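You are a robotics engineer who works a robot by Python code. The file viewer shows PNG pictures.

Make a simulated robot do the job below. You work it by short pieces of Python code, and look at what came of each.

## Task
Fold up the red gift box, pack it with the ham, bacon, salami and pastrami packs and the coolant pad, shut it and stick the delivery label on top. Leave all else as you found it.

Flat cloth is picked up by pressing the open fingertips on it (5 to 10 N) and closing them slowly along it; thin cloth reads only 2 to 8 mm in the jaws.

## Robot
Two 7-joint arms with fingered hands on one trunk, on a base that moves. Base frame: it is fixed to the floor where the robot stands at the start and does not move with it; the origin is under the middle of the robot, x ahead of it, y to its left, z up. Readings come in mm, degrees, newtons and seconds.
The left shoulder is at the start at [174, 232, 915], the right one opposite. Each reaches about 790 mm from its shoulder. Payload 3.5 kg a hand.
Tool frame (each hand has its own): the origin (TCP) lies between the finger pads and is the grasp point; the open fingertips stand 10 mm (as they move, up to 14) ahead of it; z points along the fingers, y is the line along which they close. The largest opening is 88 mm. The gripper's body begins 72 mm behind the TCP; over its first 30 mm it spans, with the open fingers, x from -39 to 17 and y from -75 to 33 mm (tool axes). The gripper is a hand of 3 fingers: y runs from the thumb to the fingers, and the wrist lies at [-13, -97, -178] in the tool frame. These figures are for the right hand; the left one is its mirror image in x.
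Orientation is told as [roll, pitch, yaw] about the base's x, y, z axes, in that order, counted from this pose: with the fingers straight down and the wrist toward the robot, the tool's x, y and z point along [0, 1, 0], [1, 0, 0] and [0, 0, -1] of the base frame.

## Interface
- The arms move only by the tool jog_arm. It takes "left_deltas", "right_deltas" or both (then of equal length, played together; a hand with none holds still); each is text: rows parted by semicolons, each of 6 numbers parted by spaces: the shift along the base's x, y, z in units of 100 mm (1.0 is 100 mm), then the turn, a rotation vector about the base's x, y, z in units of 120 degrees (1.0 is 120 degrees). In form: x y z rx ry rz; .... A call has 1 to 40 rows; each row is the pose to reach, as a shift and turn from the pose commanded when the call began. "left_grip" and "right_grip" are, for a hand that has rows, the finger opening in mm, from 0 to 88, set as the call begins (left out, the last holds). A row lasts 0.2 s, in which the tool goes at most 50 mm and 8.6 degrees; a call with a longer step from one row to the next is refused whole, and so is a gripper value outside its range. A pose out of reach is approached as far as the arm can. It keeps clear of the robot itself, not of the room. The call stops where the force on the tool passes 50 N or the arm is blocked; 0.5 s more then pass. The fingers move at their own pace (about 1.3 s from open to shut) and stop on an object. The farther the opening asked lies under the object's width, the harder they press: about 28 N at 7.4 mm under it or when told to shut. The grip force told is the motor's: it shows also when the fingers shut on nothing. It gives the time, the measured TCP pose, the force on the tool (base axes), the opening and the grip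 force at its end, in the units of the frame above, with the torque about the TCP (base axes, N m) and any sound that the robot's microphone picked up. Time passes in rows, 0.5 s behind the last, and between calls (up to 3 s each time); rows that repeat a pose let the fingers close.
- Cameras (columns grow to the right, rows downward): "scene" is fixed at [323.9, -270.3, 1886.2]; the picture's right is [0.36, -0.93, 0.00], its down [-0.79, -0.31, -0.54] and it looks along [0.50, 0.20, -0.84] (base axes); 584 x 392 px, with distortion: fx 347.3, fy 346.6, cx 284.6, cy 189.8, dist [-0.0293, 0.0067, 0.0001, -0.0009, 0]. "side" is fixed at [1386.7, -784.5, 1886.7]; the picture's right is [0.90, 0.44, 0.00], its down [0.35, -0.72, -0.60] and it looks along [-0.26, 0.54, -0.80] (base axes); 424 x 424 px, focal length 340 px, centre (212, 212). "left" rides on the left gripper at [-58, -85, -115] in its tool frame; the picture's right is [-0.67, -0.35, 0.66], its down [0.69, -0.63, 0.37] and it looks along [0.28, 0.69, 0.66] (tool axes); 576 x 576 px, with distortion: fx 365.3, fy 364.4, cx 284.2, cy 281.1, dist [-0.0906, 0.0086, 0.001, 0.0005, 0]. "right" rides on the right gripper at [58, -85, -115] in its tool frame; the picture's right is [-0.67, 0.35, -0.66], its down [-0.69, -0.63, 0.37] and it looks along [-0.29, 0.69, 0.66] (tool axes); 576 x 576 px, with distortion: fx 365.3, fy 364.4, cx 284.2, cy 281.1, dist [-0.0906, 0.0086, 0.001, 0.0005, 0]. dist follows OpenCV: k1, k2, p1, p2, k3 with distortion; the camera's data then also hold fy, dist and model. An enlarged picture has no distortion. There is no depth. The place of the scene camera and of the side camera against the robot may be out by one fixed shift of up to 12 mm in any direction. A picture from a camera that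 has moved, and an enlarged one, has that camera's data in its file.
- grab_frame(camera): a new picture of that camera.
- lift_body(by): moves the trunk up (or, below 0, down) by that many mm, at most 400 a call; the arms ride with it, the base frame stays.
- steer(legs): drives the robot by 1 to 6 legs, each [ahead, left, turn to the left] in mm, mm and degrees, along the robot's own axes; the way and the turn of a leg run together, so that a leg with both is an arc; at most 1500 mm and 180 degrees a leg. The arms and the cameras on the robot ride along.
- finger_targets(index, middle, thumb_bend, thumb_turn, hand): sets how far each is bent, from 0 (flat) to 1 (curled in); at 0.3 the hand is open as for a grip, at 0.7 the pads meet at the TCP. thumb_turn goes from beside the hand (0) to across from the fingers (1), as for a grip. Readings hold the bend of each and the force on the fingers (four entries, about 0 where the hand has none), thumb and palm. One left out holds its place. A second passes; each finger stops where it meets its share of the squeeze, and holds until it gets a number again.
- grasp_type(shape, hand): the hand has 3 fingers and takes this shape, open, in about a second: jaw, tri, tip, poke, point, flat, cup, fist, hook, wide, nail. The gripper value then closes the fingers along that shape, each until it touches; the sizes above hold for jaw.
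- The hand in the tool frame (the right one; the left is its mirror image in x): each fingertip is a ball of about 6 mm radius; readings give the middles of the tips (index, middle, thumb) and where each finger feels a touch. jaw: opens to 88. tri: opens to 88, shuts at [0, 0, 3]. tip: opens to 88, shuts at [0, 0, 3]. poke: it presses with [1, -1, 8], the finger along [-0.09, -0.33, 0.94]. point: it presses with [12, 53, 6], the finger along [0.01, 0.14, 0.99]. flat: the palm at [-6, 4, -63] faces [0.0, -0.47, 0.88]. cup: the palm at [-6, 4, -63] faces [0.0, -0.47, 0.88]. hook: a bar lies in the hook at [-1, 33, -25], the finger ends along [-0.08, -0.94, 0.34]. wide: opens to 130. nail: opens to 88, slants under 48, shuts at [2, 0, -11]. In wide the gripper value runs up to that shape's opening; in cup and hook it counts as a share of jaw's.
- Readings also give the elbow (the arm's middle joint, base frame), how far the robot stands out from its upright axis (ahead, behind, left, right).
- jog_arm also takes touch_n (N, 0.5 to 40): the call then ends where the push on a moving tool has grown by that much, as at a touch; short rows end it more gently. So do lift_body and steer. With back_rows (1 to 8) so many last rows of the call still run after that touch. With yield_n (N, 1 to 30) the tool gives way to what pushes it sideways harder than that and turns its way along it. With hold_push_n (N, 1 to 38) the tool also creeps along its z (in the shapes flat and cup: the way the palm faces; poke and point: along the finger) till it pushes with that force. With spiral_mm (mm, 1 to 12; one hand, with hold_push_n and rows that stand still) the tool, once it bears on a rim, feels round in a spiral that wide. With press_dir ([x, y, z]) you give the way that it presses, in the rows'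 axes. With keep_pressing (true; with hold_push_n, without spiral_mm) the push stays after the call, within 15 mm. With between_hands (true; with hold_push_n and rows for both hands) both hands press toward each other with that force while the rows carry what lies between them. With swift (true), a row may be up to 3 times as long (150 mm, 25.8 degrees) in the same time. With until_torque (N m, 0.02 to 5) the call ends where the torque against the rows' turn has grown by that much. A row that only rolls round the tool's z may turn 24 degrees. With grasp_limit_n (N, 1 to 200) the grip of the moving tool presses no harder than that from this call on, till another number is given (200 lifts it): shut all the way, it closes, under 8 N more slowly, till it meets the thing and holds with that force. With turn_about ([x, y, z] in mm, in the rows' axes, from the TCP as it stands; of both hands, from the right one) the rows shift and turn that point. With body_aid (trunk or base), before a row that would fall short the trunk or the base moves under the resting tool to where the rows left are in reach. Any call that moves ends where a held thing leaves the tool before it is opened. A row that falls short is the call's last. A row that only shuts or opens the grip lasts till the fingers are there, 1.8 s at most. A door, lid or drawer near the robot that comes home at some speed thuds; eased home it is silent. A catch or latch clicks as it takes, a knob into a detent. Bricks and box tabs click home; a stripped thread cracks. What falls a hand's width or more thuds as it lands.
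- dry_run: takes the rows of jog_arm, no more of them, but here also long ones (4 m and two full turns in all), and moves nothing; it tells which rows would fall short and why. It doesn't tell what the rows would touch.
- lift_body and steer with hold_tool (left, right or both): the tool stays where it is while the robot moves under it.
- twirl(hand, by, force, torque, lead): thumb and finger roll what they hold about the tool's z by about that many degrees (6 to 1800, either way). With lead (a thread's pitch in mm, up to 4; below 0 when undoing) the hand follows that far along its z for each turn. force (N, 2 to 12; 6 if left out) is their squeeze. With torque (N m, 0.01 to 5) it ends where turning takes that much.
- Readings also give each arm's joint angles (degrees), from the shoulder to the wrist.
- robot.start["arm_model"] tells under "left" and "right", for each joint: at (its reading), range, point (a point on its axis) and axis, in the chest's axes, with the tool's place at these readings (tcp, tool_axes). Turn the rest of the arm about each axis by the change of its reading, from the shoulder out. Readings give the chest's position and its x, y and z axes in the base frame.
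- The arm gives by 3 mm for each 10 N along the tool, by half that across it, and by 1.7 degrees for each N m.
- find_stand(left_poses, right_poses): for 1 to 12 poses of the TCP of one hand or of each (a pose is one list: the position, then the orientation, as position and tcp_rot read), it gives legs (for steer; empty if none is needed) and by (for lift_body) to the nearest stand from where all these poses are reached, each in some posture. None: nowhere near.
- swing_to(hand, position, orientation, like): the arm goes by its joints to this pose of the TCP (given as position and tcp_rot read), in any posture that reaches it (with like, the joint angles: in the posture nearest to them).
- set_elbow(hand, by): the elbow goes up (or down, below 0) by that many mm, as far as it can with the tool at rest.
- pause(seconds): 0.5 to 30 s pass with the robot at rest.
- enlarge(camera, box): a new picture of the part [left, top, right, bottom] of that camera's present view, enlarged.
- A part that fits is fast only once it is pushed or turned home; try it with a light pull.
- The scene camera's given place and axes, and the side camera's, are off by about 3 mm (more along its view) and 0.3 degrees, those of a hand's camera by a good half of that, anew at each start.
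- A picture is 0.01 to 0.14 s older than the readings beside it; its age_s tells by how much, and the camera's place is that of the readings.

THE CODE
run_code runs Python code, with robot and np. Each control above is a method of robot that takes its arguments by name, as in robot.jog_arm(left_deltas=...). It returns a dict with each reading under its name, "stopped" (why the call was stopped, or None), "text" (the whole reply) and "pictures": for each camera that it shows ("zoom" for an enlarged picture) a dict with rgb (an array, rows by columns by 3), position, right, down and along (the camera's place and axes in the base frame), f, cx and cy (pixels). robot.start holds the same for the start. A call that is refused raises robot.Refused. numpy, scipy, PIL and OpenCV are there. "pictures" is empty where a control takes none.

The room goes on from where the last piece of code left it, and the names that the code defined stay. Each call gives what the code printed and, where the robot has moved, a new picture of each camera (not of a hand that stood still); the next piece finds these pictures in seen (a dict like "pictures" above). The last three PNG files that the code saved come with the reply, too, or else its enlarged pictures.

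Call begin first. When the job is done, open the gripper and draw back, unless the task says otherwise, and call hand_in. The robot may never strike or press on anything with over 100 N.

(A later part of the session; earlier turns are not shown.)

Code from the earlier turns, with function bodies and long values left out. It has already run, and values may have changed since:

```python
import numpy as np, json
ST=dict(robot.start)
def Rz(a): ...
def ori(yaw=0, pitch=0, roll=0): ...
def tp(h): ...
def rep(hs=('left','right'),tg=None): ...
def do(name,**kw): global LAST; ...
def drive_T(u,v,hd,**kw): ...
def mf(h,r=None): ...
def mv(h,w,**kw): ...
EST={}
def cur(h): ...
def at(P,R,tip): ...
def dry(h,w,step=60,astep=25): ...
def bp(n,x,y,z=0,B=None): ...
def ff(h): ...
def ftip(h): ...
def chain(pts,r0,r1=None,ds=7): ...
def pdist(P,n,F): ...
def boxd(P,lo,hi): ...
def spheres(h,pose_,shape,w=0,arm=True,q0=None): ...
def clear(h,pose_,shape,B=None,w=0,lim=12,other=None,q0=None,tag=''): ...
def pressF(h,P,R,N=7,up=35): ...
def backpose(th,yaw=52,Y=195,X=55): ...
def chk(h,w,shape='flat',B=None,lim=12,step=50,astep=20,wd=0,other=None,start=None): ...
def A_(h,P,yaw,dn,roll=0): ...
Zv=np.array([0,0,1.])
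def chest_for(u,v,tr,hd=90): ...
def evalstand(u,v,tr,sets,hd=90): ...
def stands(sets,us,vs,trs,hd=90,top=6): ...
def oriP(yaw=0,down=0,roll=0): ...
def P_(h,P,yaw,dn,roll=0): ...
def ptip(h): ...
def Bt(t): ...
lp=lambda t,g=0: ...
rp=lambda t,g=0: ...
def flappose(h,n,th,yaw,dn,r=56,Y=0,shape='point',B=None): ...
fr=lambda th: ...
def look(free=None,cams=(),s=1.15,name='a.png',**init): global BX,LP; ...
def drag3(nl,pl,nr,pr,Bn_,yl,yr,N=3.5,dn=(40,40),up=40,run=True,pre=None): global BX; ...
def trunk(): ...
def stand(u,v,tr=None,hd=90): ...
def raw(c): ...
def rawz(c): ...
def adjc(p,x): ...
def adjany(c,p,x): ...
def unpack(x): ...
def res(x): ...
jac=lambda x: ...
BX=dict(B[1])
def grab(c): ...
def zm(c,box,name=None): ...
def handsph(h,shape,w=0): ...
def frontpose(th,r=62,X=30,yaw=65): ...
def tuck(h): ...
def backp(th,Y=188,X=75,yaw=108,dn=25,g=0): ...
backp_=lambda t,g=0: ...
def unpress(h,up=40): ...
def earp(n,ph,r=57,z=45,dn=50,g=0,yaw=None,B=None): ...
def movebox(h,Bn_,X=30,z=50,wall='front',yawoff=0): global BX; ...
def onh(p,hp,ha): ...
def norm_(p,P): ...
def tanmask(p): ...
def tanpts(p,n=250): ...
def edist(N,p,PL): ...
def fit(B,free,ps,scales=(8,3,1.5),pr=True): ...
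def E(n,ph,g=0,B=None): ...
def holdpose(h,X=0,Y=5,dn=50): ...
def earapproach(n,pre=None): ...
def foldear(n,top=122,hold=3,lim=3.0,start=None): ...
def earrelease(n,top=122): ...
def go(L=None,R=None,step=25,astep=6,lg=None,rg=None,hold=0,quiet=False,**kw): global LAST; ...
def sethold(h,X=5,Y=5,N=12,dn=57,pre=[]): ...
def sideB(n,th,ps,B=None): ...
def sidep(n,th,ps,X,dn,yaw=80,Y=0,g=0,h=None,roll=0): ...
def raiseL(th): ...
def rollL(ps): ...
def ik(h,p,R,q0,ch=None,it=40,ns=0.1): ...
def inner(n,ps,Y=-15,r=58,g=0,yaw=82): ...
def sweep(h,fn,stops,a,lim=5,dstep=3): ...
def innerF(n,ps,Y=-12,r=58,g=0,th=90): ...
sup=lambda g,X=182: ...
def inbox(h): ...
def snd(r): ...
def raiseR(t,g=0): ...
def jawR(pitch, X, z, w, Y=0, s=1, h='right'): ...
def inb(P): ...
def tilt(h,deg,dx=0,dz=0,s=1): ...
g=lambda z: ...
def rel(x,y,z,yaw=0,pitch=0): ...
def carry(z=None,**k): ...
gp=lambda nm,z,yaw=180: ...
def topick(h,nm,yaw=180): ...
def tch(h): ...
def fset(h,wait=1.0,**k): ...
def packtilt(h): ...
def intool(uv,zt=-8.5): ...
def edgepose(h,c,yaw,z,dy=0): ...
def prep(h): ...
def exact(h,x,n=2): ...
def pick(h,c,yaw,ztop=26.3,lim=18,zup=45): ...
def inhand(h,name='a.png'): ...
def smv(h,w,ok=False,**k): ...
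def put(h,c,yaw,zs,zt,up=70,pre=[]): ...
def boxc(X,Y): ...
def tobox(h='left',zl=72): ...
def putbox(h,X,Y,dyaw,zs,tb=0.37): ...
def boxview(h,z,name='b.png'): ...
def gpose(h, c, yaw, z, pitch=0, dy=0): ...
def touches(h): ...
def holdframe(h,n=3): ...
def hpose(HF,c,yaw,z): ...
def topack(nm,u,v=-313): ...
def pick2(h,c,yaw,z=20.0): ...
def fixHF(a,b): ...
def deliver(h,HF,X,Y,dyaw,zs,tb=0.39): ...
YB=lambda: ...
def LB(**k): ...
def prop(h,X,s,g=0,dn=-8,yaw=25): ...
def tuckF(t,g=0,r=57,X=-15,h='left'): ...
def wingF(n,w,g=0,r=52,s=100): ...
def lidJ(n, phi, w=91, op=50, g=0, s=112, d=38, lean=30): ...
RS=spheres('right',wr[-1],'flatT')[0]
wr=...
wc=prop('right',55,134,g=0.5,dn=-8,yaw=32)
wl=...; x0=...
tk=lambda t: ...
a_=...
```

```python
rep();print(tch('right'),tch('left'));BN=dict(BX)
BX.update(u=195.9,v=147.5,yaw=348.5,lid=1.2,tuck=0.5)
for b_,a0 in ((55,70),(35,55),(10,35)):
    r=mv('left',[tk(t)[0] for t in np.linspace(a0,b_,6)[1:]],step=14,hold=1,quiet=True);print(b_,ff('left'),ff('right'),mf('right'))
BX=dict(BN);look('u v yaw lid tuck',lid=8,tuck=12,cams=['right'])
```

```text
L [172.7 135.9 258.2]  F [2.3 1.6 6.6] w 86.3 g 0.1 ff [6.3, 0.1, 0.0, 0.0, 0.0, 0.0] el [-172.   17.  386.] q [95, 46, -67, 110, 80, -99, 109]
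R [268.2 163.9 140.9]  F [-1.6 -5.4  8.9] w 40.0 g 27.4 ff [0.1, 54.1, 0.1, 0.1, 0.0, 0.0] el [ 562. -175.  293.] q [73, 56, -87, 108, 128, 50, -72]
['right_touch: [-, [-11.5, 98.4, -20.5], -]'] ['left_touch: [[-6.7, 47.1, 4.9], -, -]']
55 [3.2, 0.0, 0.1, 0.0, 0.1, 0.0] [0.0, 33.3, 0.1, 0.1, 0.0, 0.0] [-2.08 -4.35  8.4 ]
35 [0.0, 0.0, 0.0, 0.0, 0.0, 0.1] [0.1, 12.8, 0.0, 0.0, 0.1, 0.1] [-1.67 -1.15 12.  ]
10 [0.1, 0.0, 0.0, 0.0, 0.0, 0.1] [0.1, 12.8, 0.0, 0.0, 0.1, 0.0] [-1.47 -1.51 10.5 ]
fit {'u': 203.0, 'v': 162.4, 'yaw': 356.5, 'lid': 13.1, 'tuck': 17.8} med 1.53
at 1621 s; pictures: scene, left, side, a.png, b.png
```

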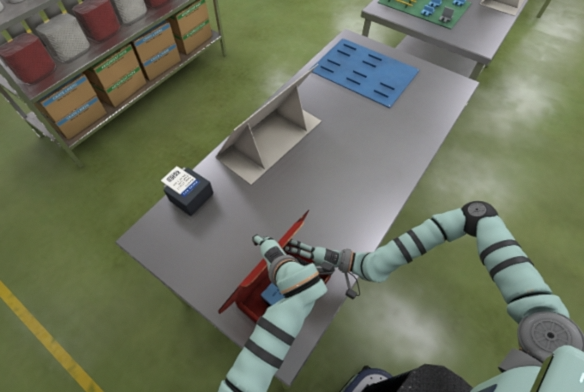

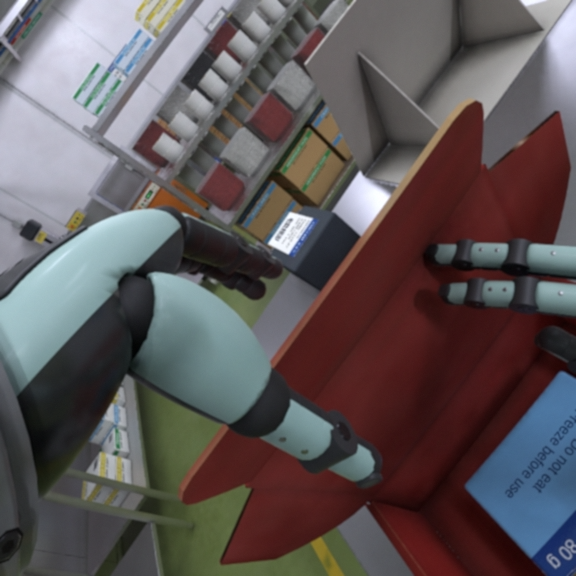

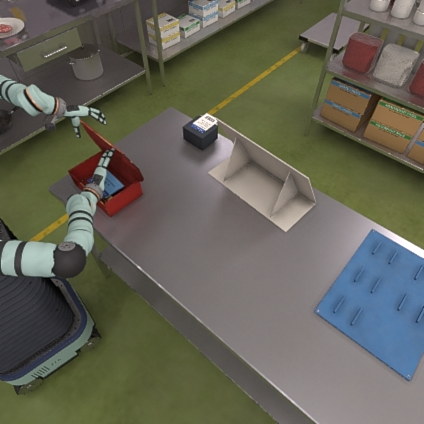

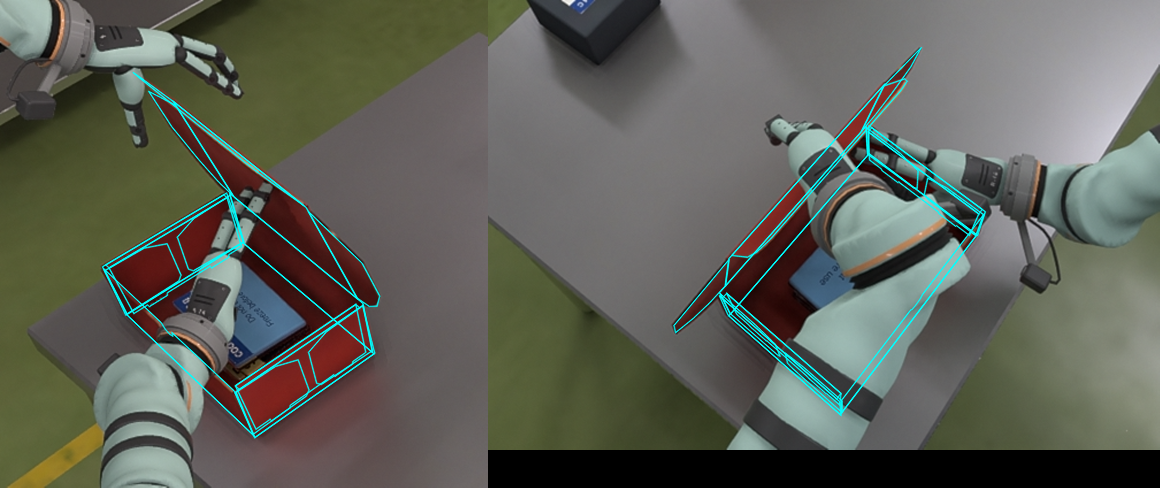

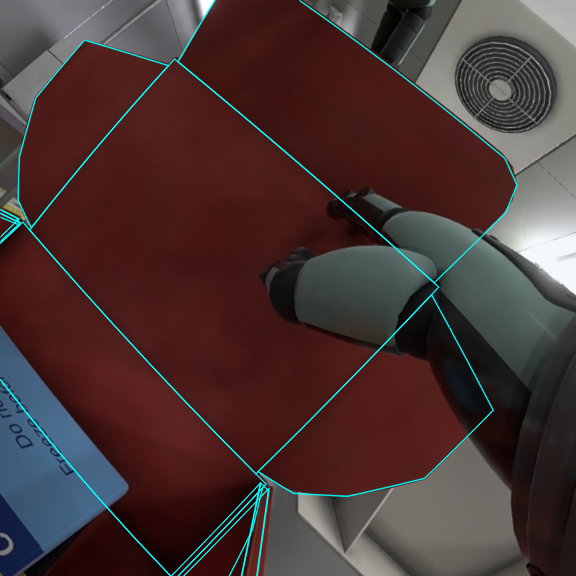

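```python
p,R=cur('left');smv('left',[(p+Zv*45,R),(p+[-60,-40,80],R)],step=15,quiet=True)
EST.pop('right',None)
for i in range(6):
    r=mv('right',(tp('right')[0]+Zv*1.5,None),hold=2,quiet=True);print(ff('right'),mf('right'),tp('right')[0].round(1))
    if mf('right')[2]<1.5: break
p,R=tp('right');d=-Rz(BX['yaw'])[:,1]
for k in (4,10,25):
    r=mv('right',(p+d*k,R),step=3,hold=2,quiet=True);print(k,ff('right'),mf('right'))
look('u v yaw lid tuck',lid=2,tuck=15,cams=['right'])
```

```text
[0.1, 12.1, 0.1, 0.0, 0.0, 0.1] [-1.11 -0.46 10.06] [268.9 164.8 142.6]
[0.1, 11.9, 0.0, 0.0, 0.0, 0.0] [-1.8  -0.26  9.03] [269.9 166.7 142.9]
[0.0, 12.9, 0.0, 0.0, 0.0, 0.0] [-1.97 -0.62 10.67] [270.2 166.9 143.7]
[0.0, 12.8, 0.0, 0.1, 0.0, 0.0] [-3.3  -0.62 10.26] [269.4 167.6 145.1]
[0.1, 13.3, 0.1, 0.0, 0.1, 0.0] [-2.28 -0.54  9.81] [269.9 167.9 147.4]
[0.0, 11.4, 0.0, 0.1, 0.0, 0.1] [-0.88 -0.51  9.08] [269.6 167.4 148.8]
4 [0.0, 9.2, 0.1, 0.0, 0.1, 0.1] [-2.   -0.08  7.36]
10 [0.0, 0.0, 0.0, 0.0, 0.0, 0.0] [-1.62  0.31  2.41]
25 [0.0, 0.0, 0.0, 0.0, 0.1, 0.1] [ 0.08  0.05 -0.17]
fit {'u': 203.0, 'v': 161.9, 'yaw': 356.4, 'lid': 1.2, 'tuck': 18.5} med 1.64
at 1634 s; pictures: scene, right, left, side, a.png, b.png
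```

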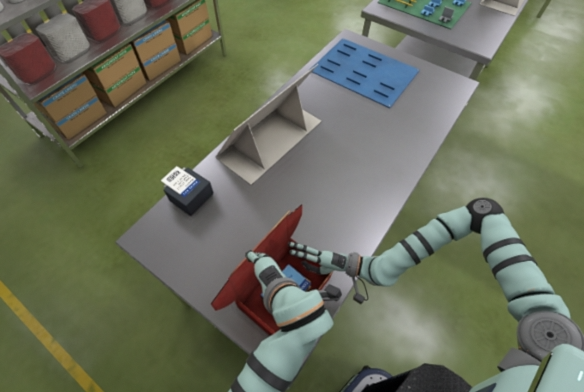

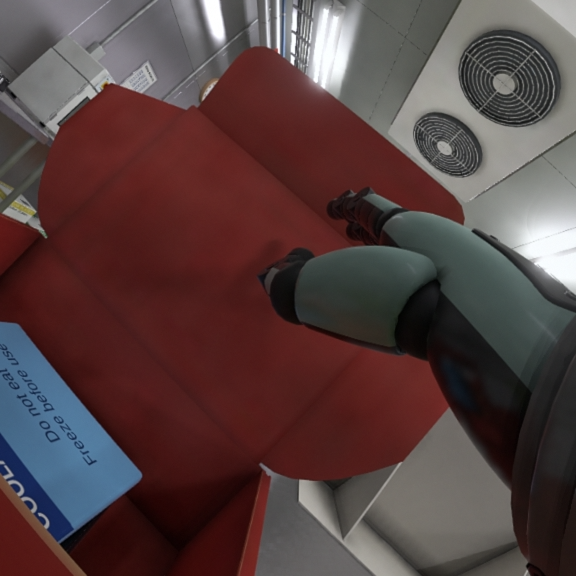

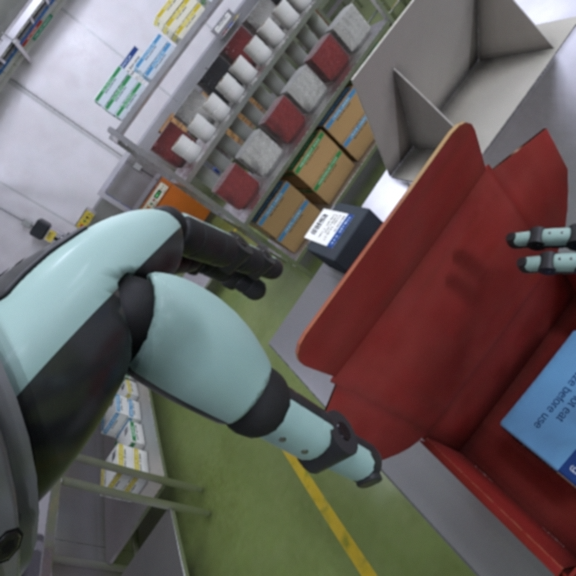

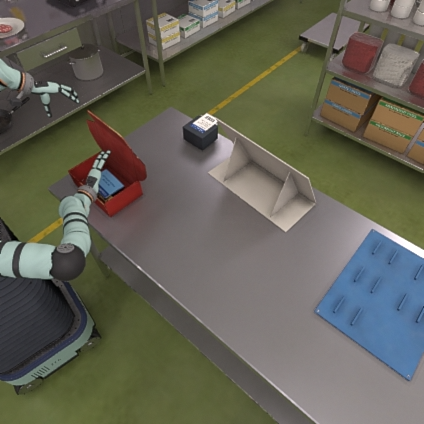

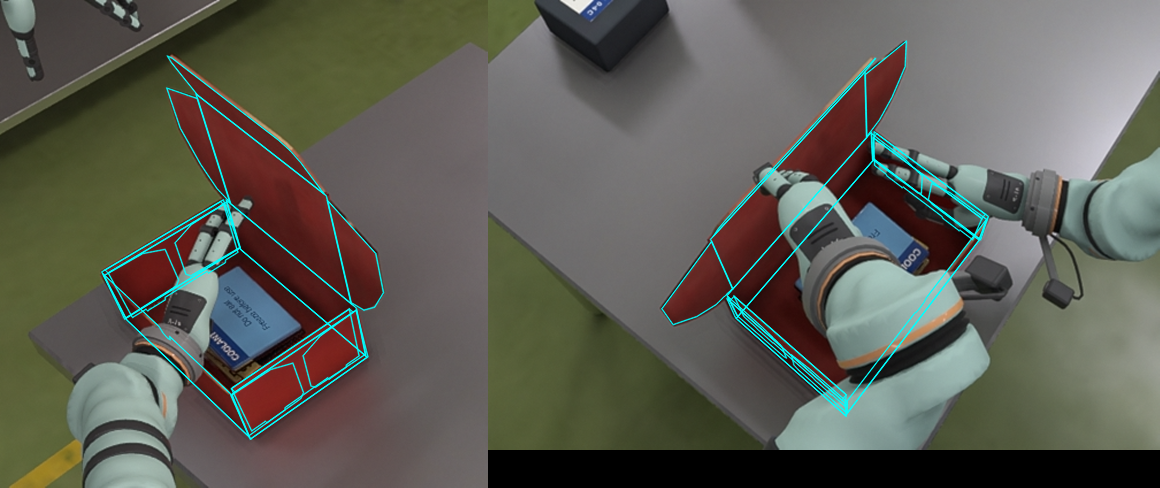

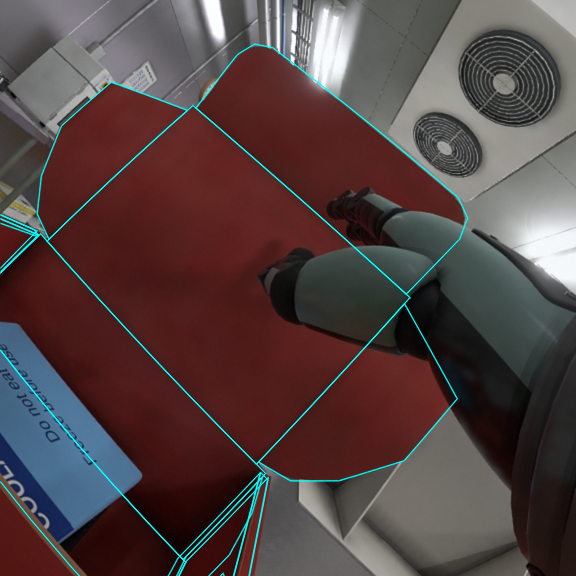

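```python
LAM=15
def prop2(h,X,s,lam,g=0,dn=-10,yaw=42):
    sg=1 if h=='right' else -1;return A_(h,bp('lid',sg*X,157+s,9.5+g,LB(lid=1.2+lam)),YB()+sg*yaw,dn)
def tk(t,g=None):
    lam=np.interp(t,[0,18,30,55],[0,LAM,LAM+1,LAM+2]);tu=max(t,18.5) if t>18 else 18.5
    Bq=LB(tuck=tu,lid=1.2+lam);g=np.interp(t,[0,30],[4,0]) if g is None else g
    P=bp('tuck',-8,311+54,-8-g,Bq);return at(P,ori(YB()-10,10),np.array([2,49.5,2.5])),Bq
wr=[prop2('right',40,113,LAM,g=8),prop2('right',18,113,LAM)]
chk('right',wr,'flatT',lim=15);dry('right',wr);RS=spheres('right',wr[-1],'flatT')[0]
for t in (0,18,40,60,80,98):
    x,Bq=tk(t);chk('left',[x],'jaw',B=Bq,wd=88,start=x,other=RS,lim=15)
chk('right',[wr[-1]],'flatT',B=tk(98)[1],start=wr[-1])
x0=tk(0,g=14)[0];wl=[(x0[0]+Zv*55,x0[1]),x0];chk('left',wl,'jaw',wd=88,lim=15);dry('left',wl+[tk(50)[0],tk(98)[0]])
```

```text
chk right n 2 ik 0 marg 48 q6 18..20 
dry right 2 every row is in reach
chk left n 1 ik 0 marg 53 q6 -97..-97 index-tuck 3@0; middle-tuck 6@0
chk left n 1 ik 0 marg 40 q6 -103..-103 index-tuck 1@0; middle-tuck 3@0
chk left n 1 ik 0 marg 35 q6 -105..-105 index-tuck 0@0; middle-tuck 1@0
chk left n 1 ik 0 marg 32 q6 -106..-106 index-tuck 0@0; middle-tuck 0@0
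chk left n 1 ik 0 marg 31 q6 -106..-106 middle-tuck 0@0; index-tuck 1@0
chk left n 1 ik 0 marg 31 q6 -105..-105 middle-tuck -1@0; index-tuck 1@0
chk right n 1 ik 0 marg 49 q6 19..19 middle-lid -2@0
chk left n 4 ik 0 marg 48 q6 -100..-95 index-tuck 13@3
dry left 6 every row is in reach
at 1634 s; pictures: scene, side
```

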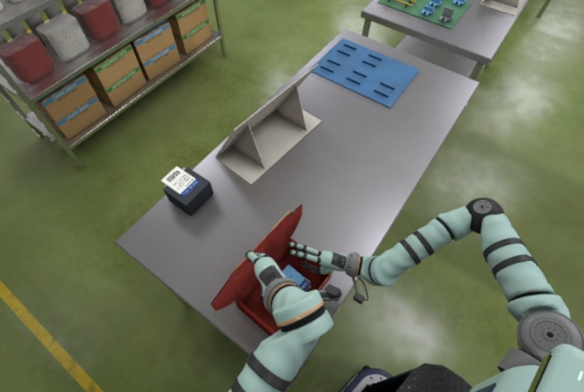

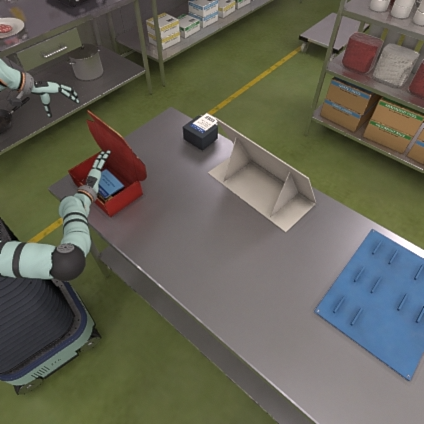

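```python
smv('right',wr,step=15,hold=1);smv('left',wl[:1],quiet=True);smv('left',wl[1:],step=10,quiet=True);smv('left',tk(0)[0],step=5,quiet=True)
a_=0
for b_ in (18,30,42,54,66):
    ok=sweep('left',tk,[b_],a_,lim=6.5);a_=b_;print('   prop',ff('right'),mf('right'))
    if not ok or max(ff('right'))>7.5: break
B0=dict(BX);look('u v yaw lid tuck',lid=17,tuck=a_-4,cams=['right']);BN=dict(BX);BX=B0
```

```text
R [241.8 169.  107. ] err 2.8/0.5 F [-0.6 -0.6  0.8] w 39.8 g 0.0 ff [0.1, 0.0, 0.0, 0.0, 0.1, 0.1] el [ 552. -184.  249.] q [64, 52, -77, 95, 94, 22, -33]
18 [1.0, 0.2, 0.0, 0.0, 0.0, 0.0] [-0.01  1.24 -0.1 ] [-141.   14.  413.]
   prop [0.0, 0.7, 0.1, 0.0, 0.0, 0.1] [ 0.6  -2.32  0.3 ]
30 [3.2, 0.0, 0.0, 0.1, 0.0, 0.0] [0.39 4.13 1.2 ] [-140.   15.  412.]
   prop [0.0, 5.6, 0.0, 0.0, 0.0, 0.1] [-1.03 -6.46  1.6 ]
42 [3.0, 1.2, 0.0, 0.0, 0.1, 0.1] [0.88 2.6  2.1 ] [-143.   15.  409.]
   prop [0.1, 6.4, 0.1, 0.0, 0.0, 0.1] [-1.68 -5.9   1.  ]
54 [2.8, 1.5, 0.0, 0.0, 0.1, 0.0] [-0.23  4.9   2.8 ] [-142.   16.  408.]
   prop [0.1, 6.8, 0.0, 0.0, 0.0, 0.1] [-0.01 -6.82  0.6 ]
66 [1.9, 1.2, 0.0, 0.0, 0.1, 0.0] [1.03 2.02 3.1 ] [-145.   19.  402.]
   prop [0.0, 3.5, 0.0, 0.0, 0.0, 0.0] [ 0.36 -3.83  0.5 ]
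fit {'u': 201.6, 'v': 164.8, 'yaw': 357.5, 'lid': 17.8, 'tuck': 65.9} med 2.07
at 1649 s; pictures: scene, right, left, side, a.png, b.png
```

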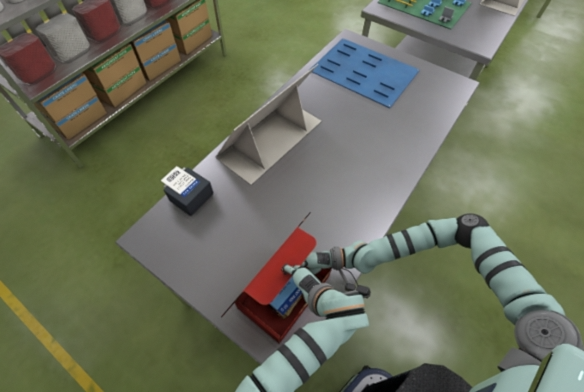

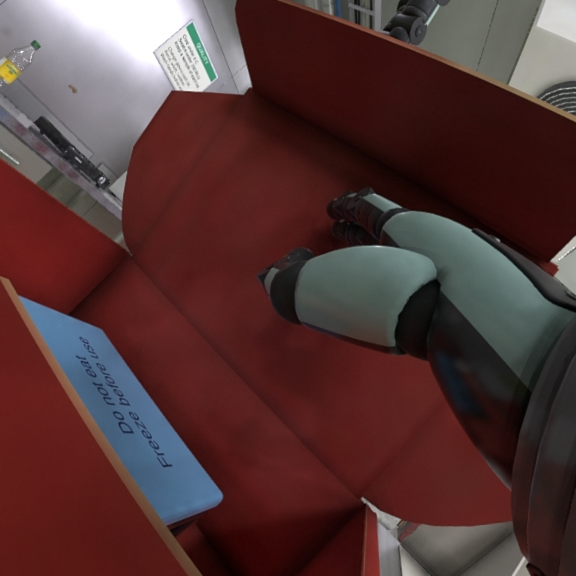

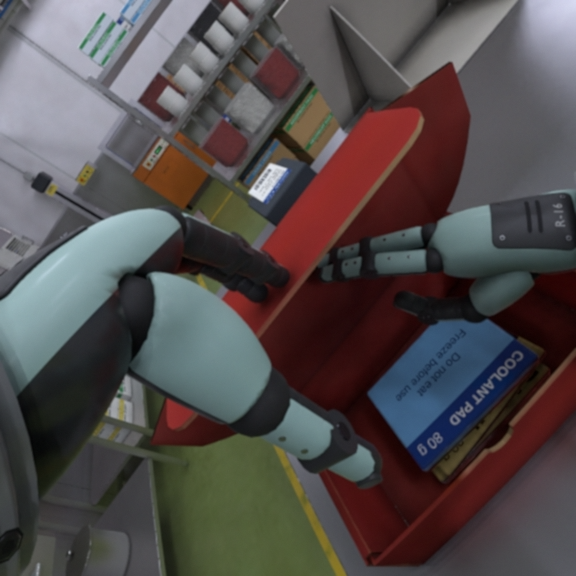

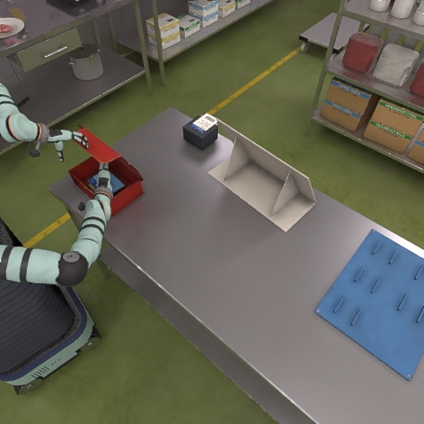

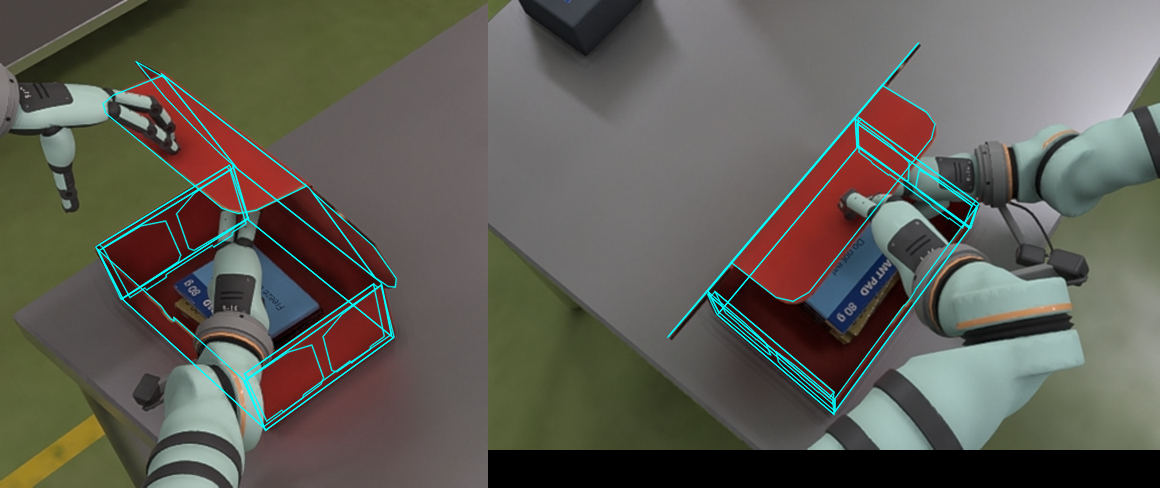

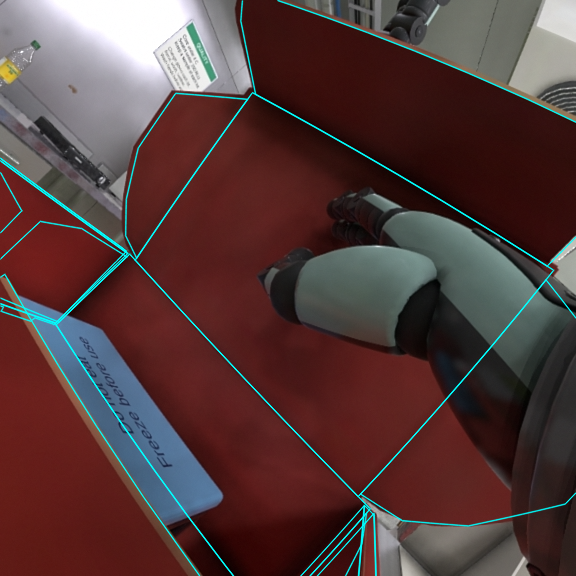

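```python
for b_ in (78,90,98):
    ok=sweep('left',tk,[b_],a_,lim=7.5);a_=b_;print('   prop',ff('right'),mf('right'))
    if not ok or max(ff('right'))>7.5: break
look('lid tuck',lid=17,tuck=a_-2,cams=['right'],u=BN['u'],v=BN['v'],yaw=BN['yaw']);BN=dict(BX);BX=B0
w=[tk(t,g)[0] for t,g in ((85,2),(70,8),(62,35))]
smv('left',w,step=10,quiet=True);p,R=cur('left');smv('left',[(p+[-70,-50,50],R)],hold=2)
look('u v yaw lid tuck',lid=2,tuck=72,cams=['right'],name='c.png',u=BN['u'],v=BN['v'],yaw=BN['yaw'])
```

```text
78 [3.3, 0.0, 0.0, 0.1, 0.1, 0.1] [-0.34  0.53  3.3 ] [-143.   19.  397.]
   prop [0.0, 2.9, 0.0, 0.0, 0.0, 0.0] [-0.71 -3.28 -1.1 ]
90 [0.0, 3.8, 0.1, 0.1, 0.1, 0.1] [0.82 0.83 4.1 ] [-139.   19.  388.]
   prop [0.0, 3.0, 0.1, 0.0, 0.1, 0.0] [ 0.43 -2.06 -1.2 ]
98 [0.1, 3.2, 0.0, 0.1, 0.0, 0.1] [ 1.29 -1.42  2.8 ] [-140.   23.  383.]
   prop [0.0, 0.0, 0.0, 0.0, 0.1, 0.1] [ 0.08 -0.7   0.4 ]
fit {'lid': 15.7, 'tuck': 101.3} med 4.07
L [115.1  61.2 324.1] err 1.5/0.2 F [-0.8  0.4 -1.2] w 86.9 g 0.1 ff [0.0, 0.0, 0.0, 0.0, 0.0, 0.0] el [-212.  -13.  467.] q [110, 58, -68, 126, 105, -112, 127]
fit {'u': 203.4, 'v': 169.8, 'yaw': 358.8, 'lid': 8.7, 'tuck': 64.0} med 1.64
at 1658 s; pictures: scene, left, side, a.png, c.png, b.png
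```

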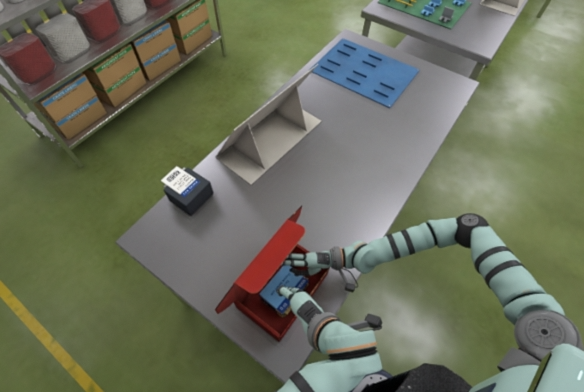

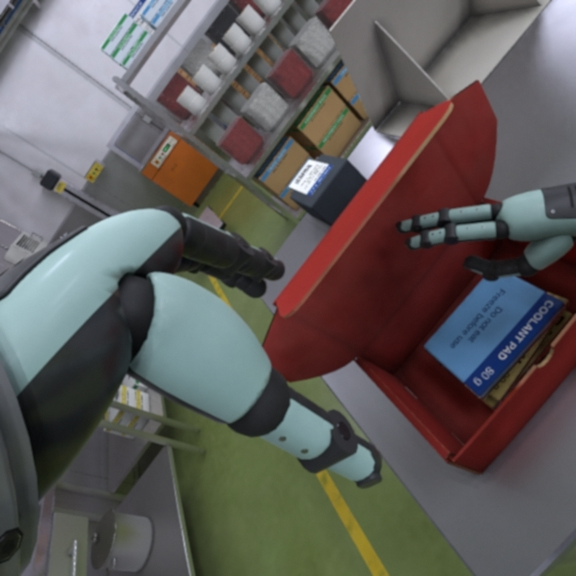

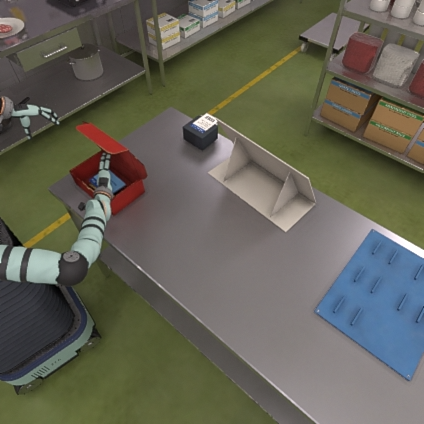

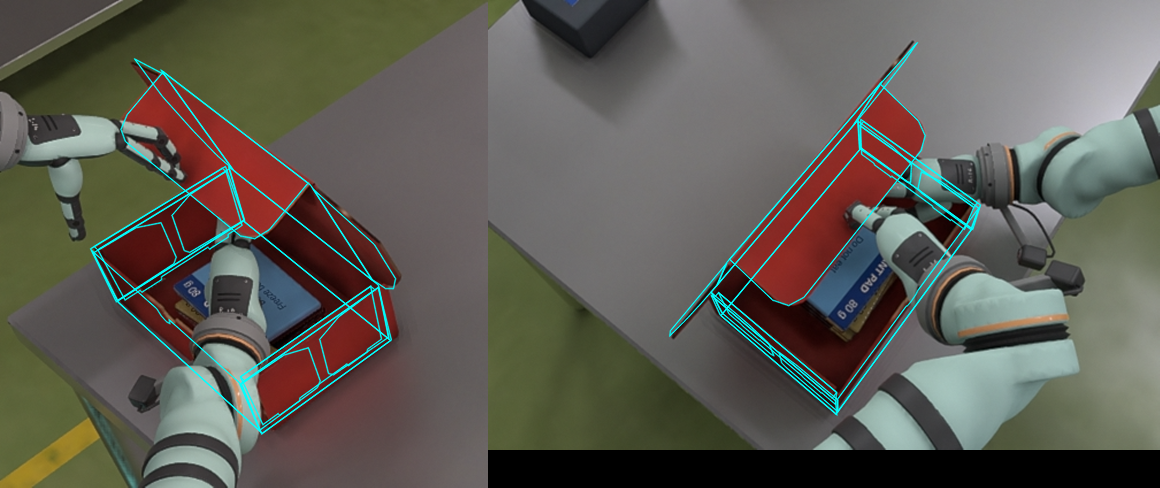

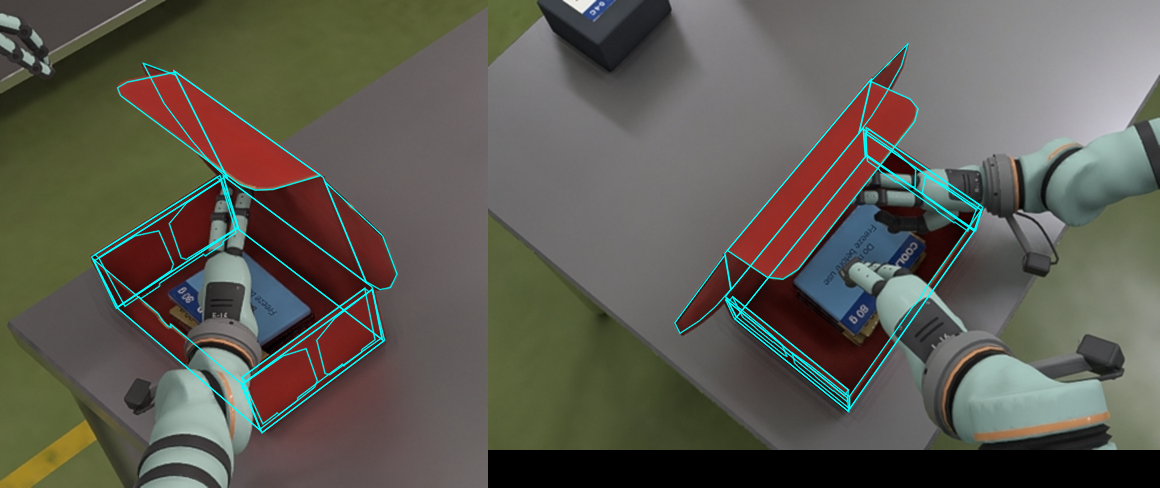

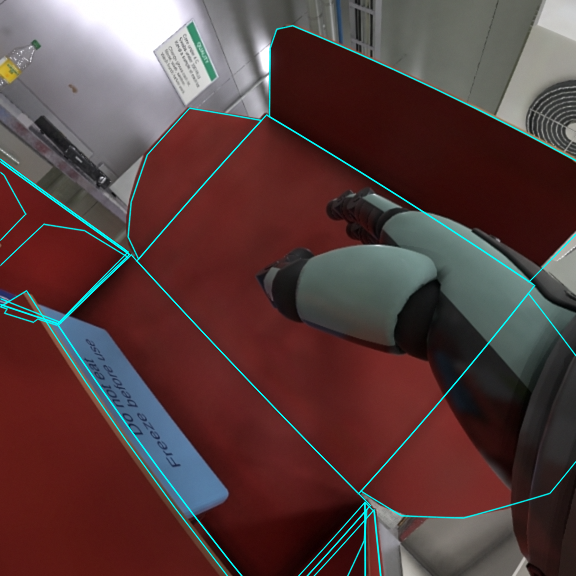

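```python
LID0=1.5
def prop3(h,X,s=110,lid=LID0,g=0,dn=-5,yaw=42):
    sg=1 if h=='right' else -1;return A_(h,bp('lid',sg*X,157+s,9.5+g,LB(lid=lid)),YB()+sg*yaw,dn)
def wingF(n,w,g=0,r=56,s=97,lid=None):
    sg=1 if n=='R' else -1;h='right' if sg>0 else 'left';Bq=LB(**{'w'+n:w,'lid':(LID0+1 if lid is None else lid)});P=bp('w'+n,sg*(111.5+r),157+s,-8-g,Bq)
    return A_(h,P,YB()+sg*np.interp(w,[0,45,90],[88,76,62]),np.interp(w,[0,90],[42,30])),Bq
sets=[('left',[wingF('L',t,g)[0] for t,g in ((0,15),(45,0),(92,0))]),('right',[prop3('right',-65)])]
print(evalstand(96,-395,230,sets,78.8));stands(sets,[60,130,200],[-320,-380,-440],[150,230],hd=89,top=4)
tuck('left');do('pause',seconds=1.5)
wr=[prop3('right',-65,lid=8.7,g=6),prop3('right',-65)]
chk('right',wr[:1],'flatT');dry('right',wr);RS=spheres('right',wr[-1],'flatT')[0]
x0=wingF('L',0,g=14)[0];wl=[(x0[0]+[-90,-90,110],x0[1]),(x0[0]+[-75,0,50],x0[1]),(x0[0]+[-40,0,15],x0[1]),x0]
chk('left',wl,'flatT',lim=15);dry('left',wl+[wingF('L',45)[0],wingF('L',92)[0]])
for t in (0,30,60,92):
    x,Bq=wingF('L',t);chk('left',[x],'flatT',B=Bq,start=x,other=RS,lim=12)
```

```text
[(34, 72), (50, 17)]
((130, -380, 150), [(26, 81), (28, 45)])
((60, -380, 150), [(31, 80), (26, 38)])
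((200, -320, 230), [(27, 72), (34, 37)])
((200, -380, 150), [(21, 83), (32, 50)])
[[-9.6, 79.0, -19.4], [9.5, 57.0, -5.4], [-13.5, 25.9, -23.3]] [0.0, 0.26, 1.0, 0.63]
chk right n 2 ik 0 marg 45 q6 21..23 middle-lid 8@1
dry right 3 every row is in reach
chk left n 11 ik 0 marg 10 q6 -117..-75 index-wL 6@10
dry left 13 every row is in reach
chk left n 1 ik 0 marg 26 q6 -97..-97 middle-wL 0@0; index-wL 3@0
chk left n 1 ik 0 marg 31 q6 -79..-79 index-wL -1@0; middle-wL 0@0
chk left n 1 ik 0 marg 41 q6 -60..-60 index-wL -2@0; middle-wL 0@0
chk left n 1 ik 0 marg 35 q6 -43..-43 middle-wL 0@0; index-wL 3@0
at 1664 s; pictures: scene, left, side
```

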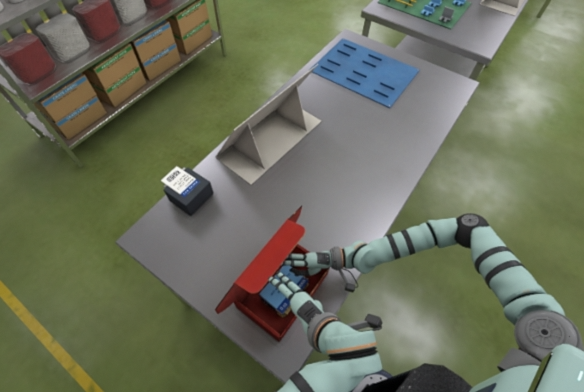

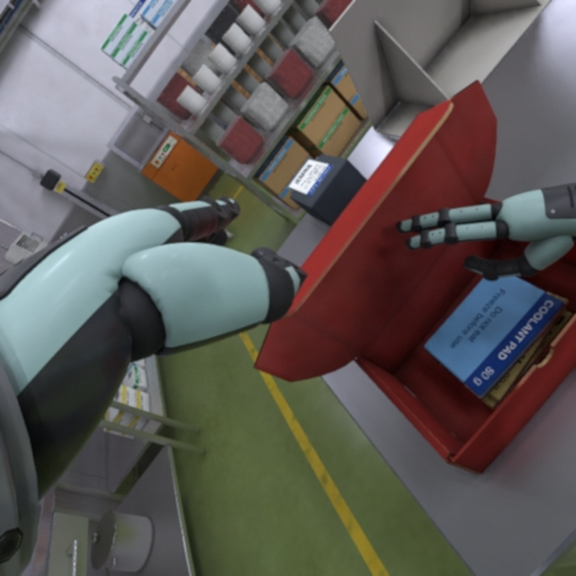

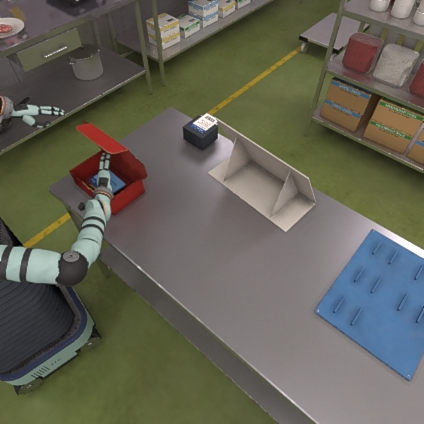

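```python
smv('right',wr[:1],step=15,quiet=True);smv('right',wr[1:],step=5,hold=1);print(ST['left_bend'])
x0=wingF('L',0,g=16)[0];wl=[(x0[0]+[-90,-90,110],x0[1]),(x0[0]+[-75,0,50],x0[1]),(x0[0]+[-40,0,15],x0[1]),x0]
smv('left',wl[:2],quiet=True);smv('left',wl[2:],step=12,quiet=True);smv('left',wingF('L',0,g=3)[0],step=5)
wf=lambda t:wingF('L',t,g=np.interp(t,[0,15],[3,0]))
a_=0
for b_ in (20,40,60):
    ok=sweep('left',wf,[b_],a_,lim=5.5);a_=b_;print('   prop',ff('right'),mf('right'))
    if not ok or max(ff('right'))>6: break
B0=dict(BX);look('u v yaw lid wL',lid=3,wL=a_,cams=['right']);BN=dict(BX);BX=B0
```

```text
R [166.2 202.  114.3] err 1.8/0.4 F [-0.6 -1.4 -0.3] w 39.7 g 0.1 ff [0.0, 1.0, 0.0, 0.1, 0.0, 0.0] el [ 498. -127.  271.] q [75, 41, -84, 87, 117, 20, -47]
[0.0, 0.0, 1.0, 0.61]
L [-50.9 255.2 161.1] err 1.5/0.3 F [ 0.5  1.3 -0.1] w 40.9 g 0.1 ff [1.7, 0.0, 0.1, 0.0, 0.0, 0.1] el [-245.   -3.  301.] q [72, 53, -41, 58, 134, -101, -31]
20 [0.0, 0.2, 0.1, 0.0, 0.0, 0.0] [0.31 0.39 0.4 ] [-284.  -25.  288.]
   prop [0.0, 0.4, 0.0, 0.1, 0.0, 0.1] [0.27 0.17 0.6 ]
40 [0.0, 0.0, 0.0, 0.0, 0.1, 0.0] [ 0.32 -0.02  0.7 ] [-311.  -47.  277.]
   prop [0.1, 0.0, 0.1, 0.0, 0.1, 0.0] [-0.72 -1.22 -0.1 ]
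60 [0.0, 1.6, 0.1, 0.0, 0.0, 0.1] [-0.93  0.79 -0.7 ] [-326.  -63.  276.]
   prop [0.0, 2.0, 0.0, 0.0, 0.1, 0.0] [-0.11 -1.16 -0.6 ]
fit {'u': 242.3, 'v': 203.1, 'yaw': 375.7, 'lid': 5.9, 'wL': 28.2} med 2.81
at 1684 s; pictures: scene, right, left, side, a.png, b.png
```

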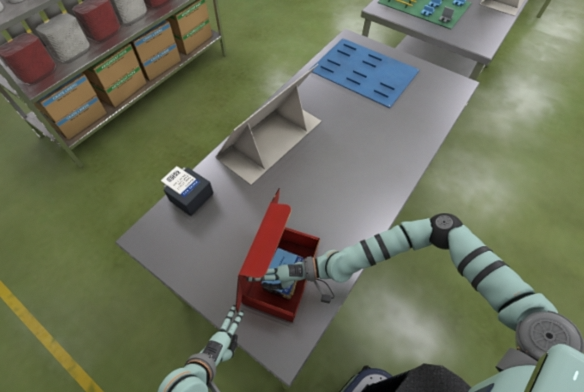

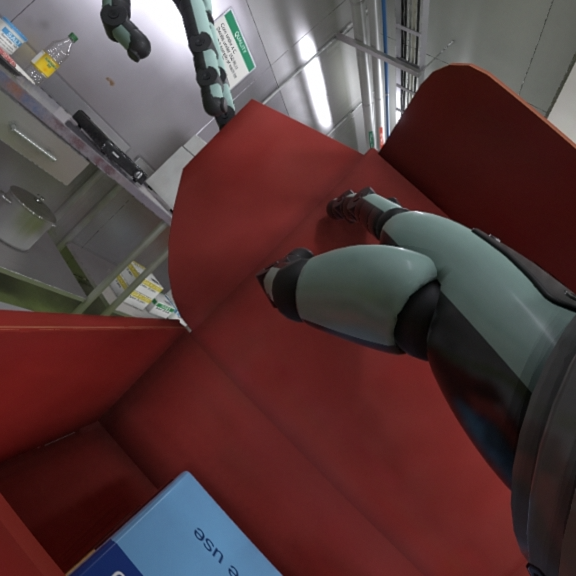

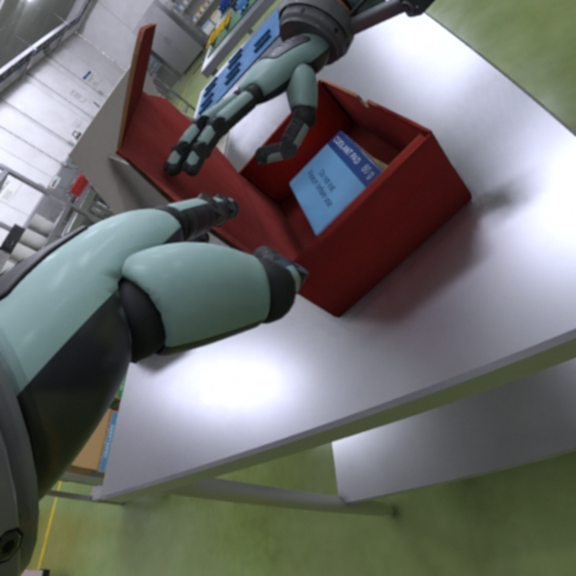

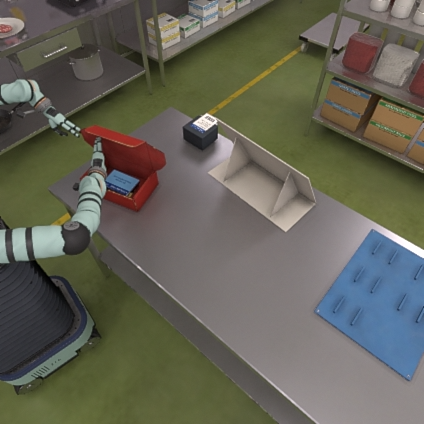

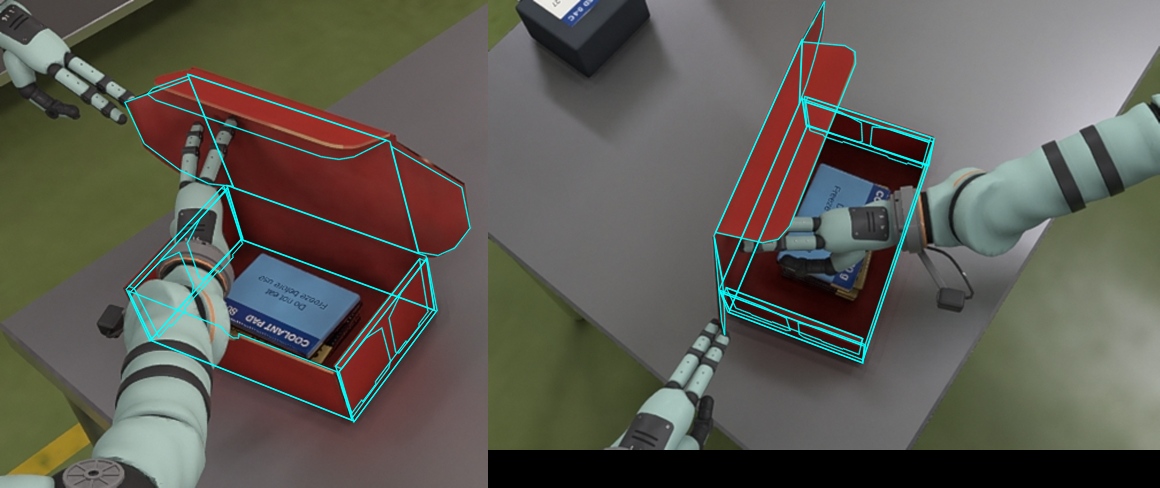

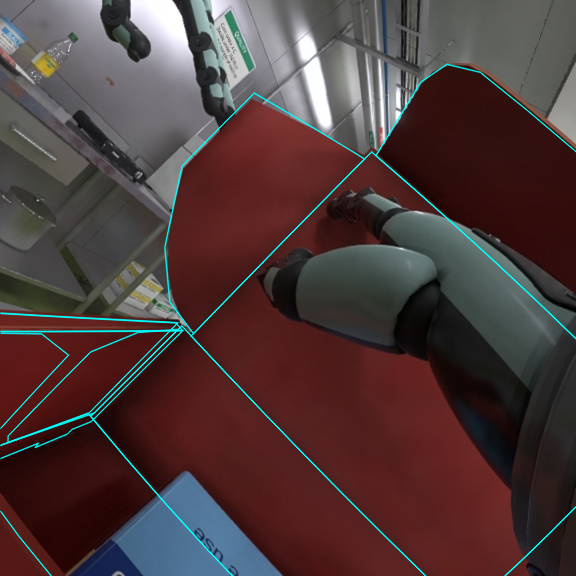

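```python
BX=dict(BN);Xb=Rz(BX['yaw'])[:,0];Yb=Rz(BX['yaw'])[:,1]
p,R=cur('left');smv('left',[(p-Xb*25+Yb*10,R),(p-Xb*80+Zv*30,R)],step=12,quiet=True)
p,R=cur('right');w=[(p-Yb*30,R),(p-Yb*110+Xb*60+Zv*20,R)]
chk('right',w,'flatT');smv('right',w,step=15,hold=2)
look('u v yaw lid tuck wL',wL=5,lid=7,cams=['left'])
```

```text
chk right n 4 ik 0 marg 32 q6 23..25 
R [252.4 112.  135. ] err 0.5/0.5 F [-0.3 -0.1 -0.8] w 40.2 g 0.1 ff [0.0, 0.1, 0.1, 0.0, 0.0, 0.1] el [ 588. -206.  306.] q [71, 64, -85, 112, 114, 24, -48]
fit {'u': 241.7, 'v': 204.1, 'yaw': 376.1, 'lid': 4.2, 'tuck': 62.6, 'wL': 16.2} med 1.25
at 1688 s; pictures: scene, right, left, side, a.png, b.png
```

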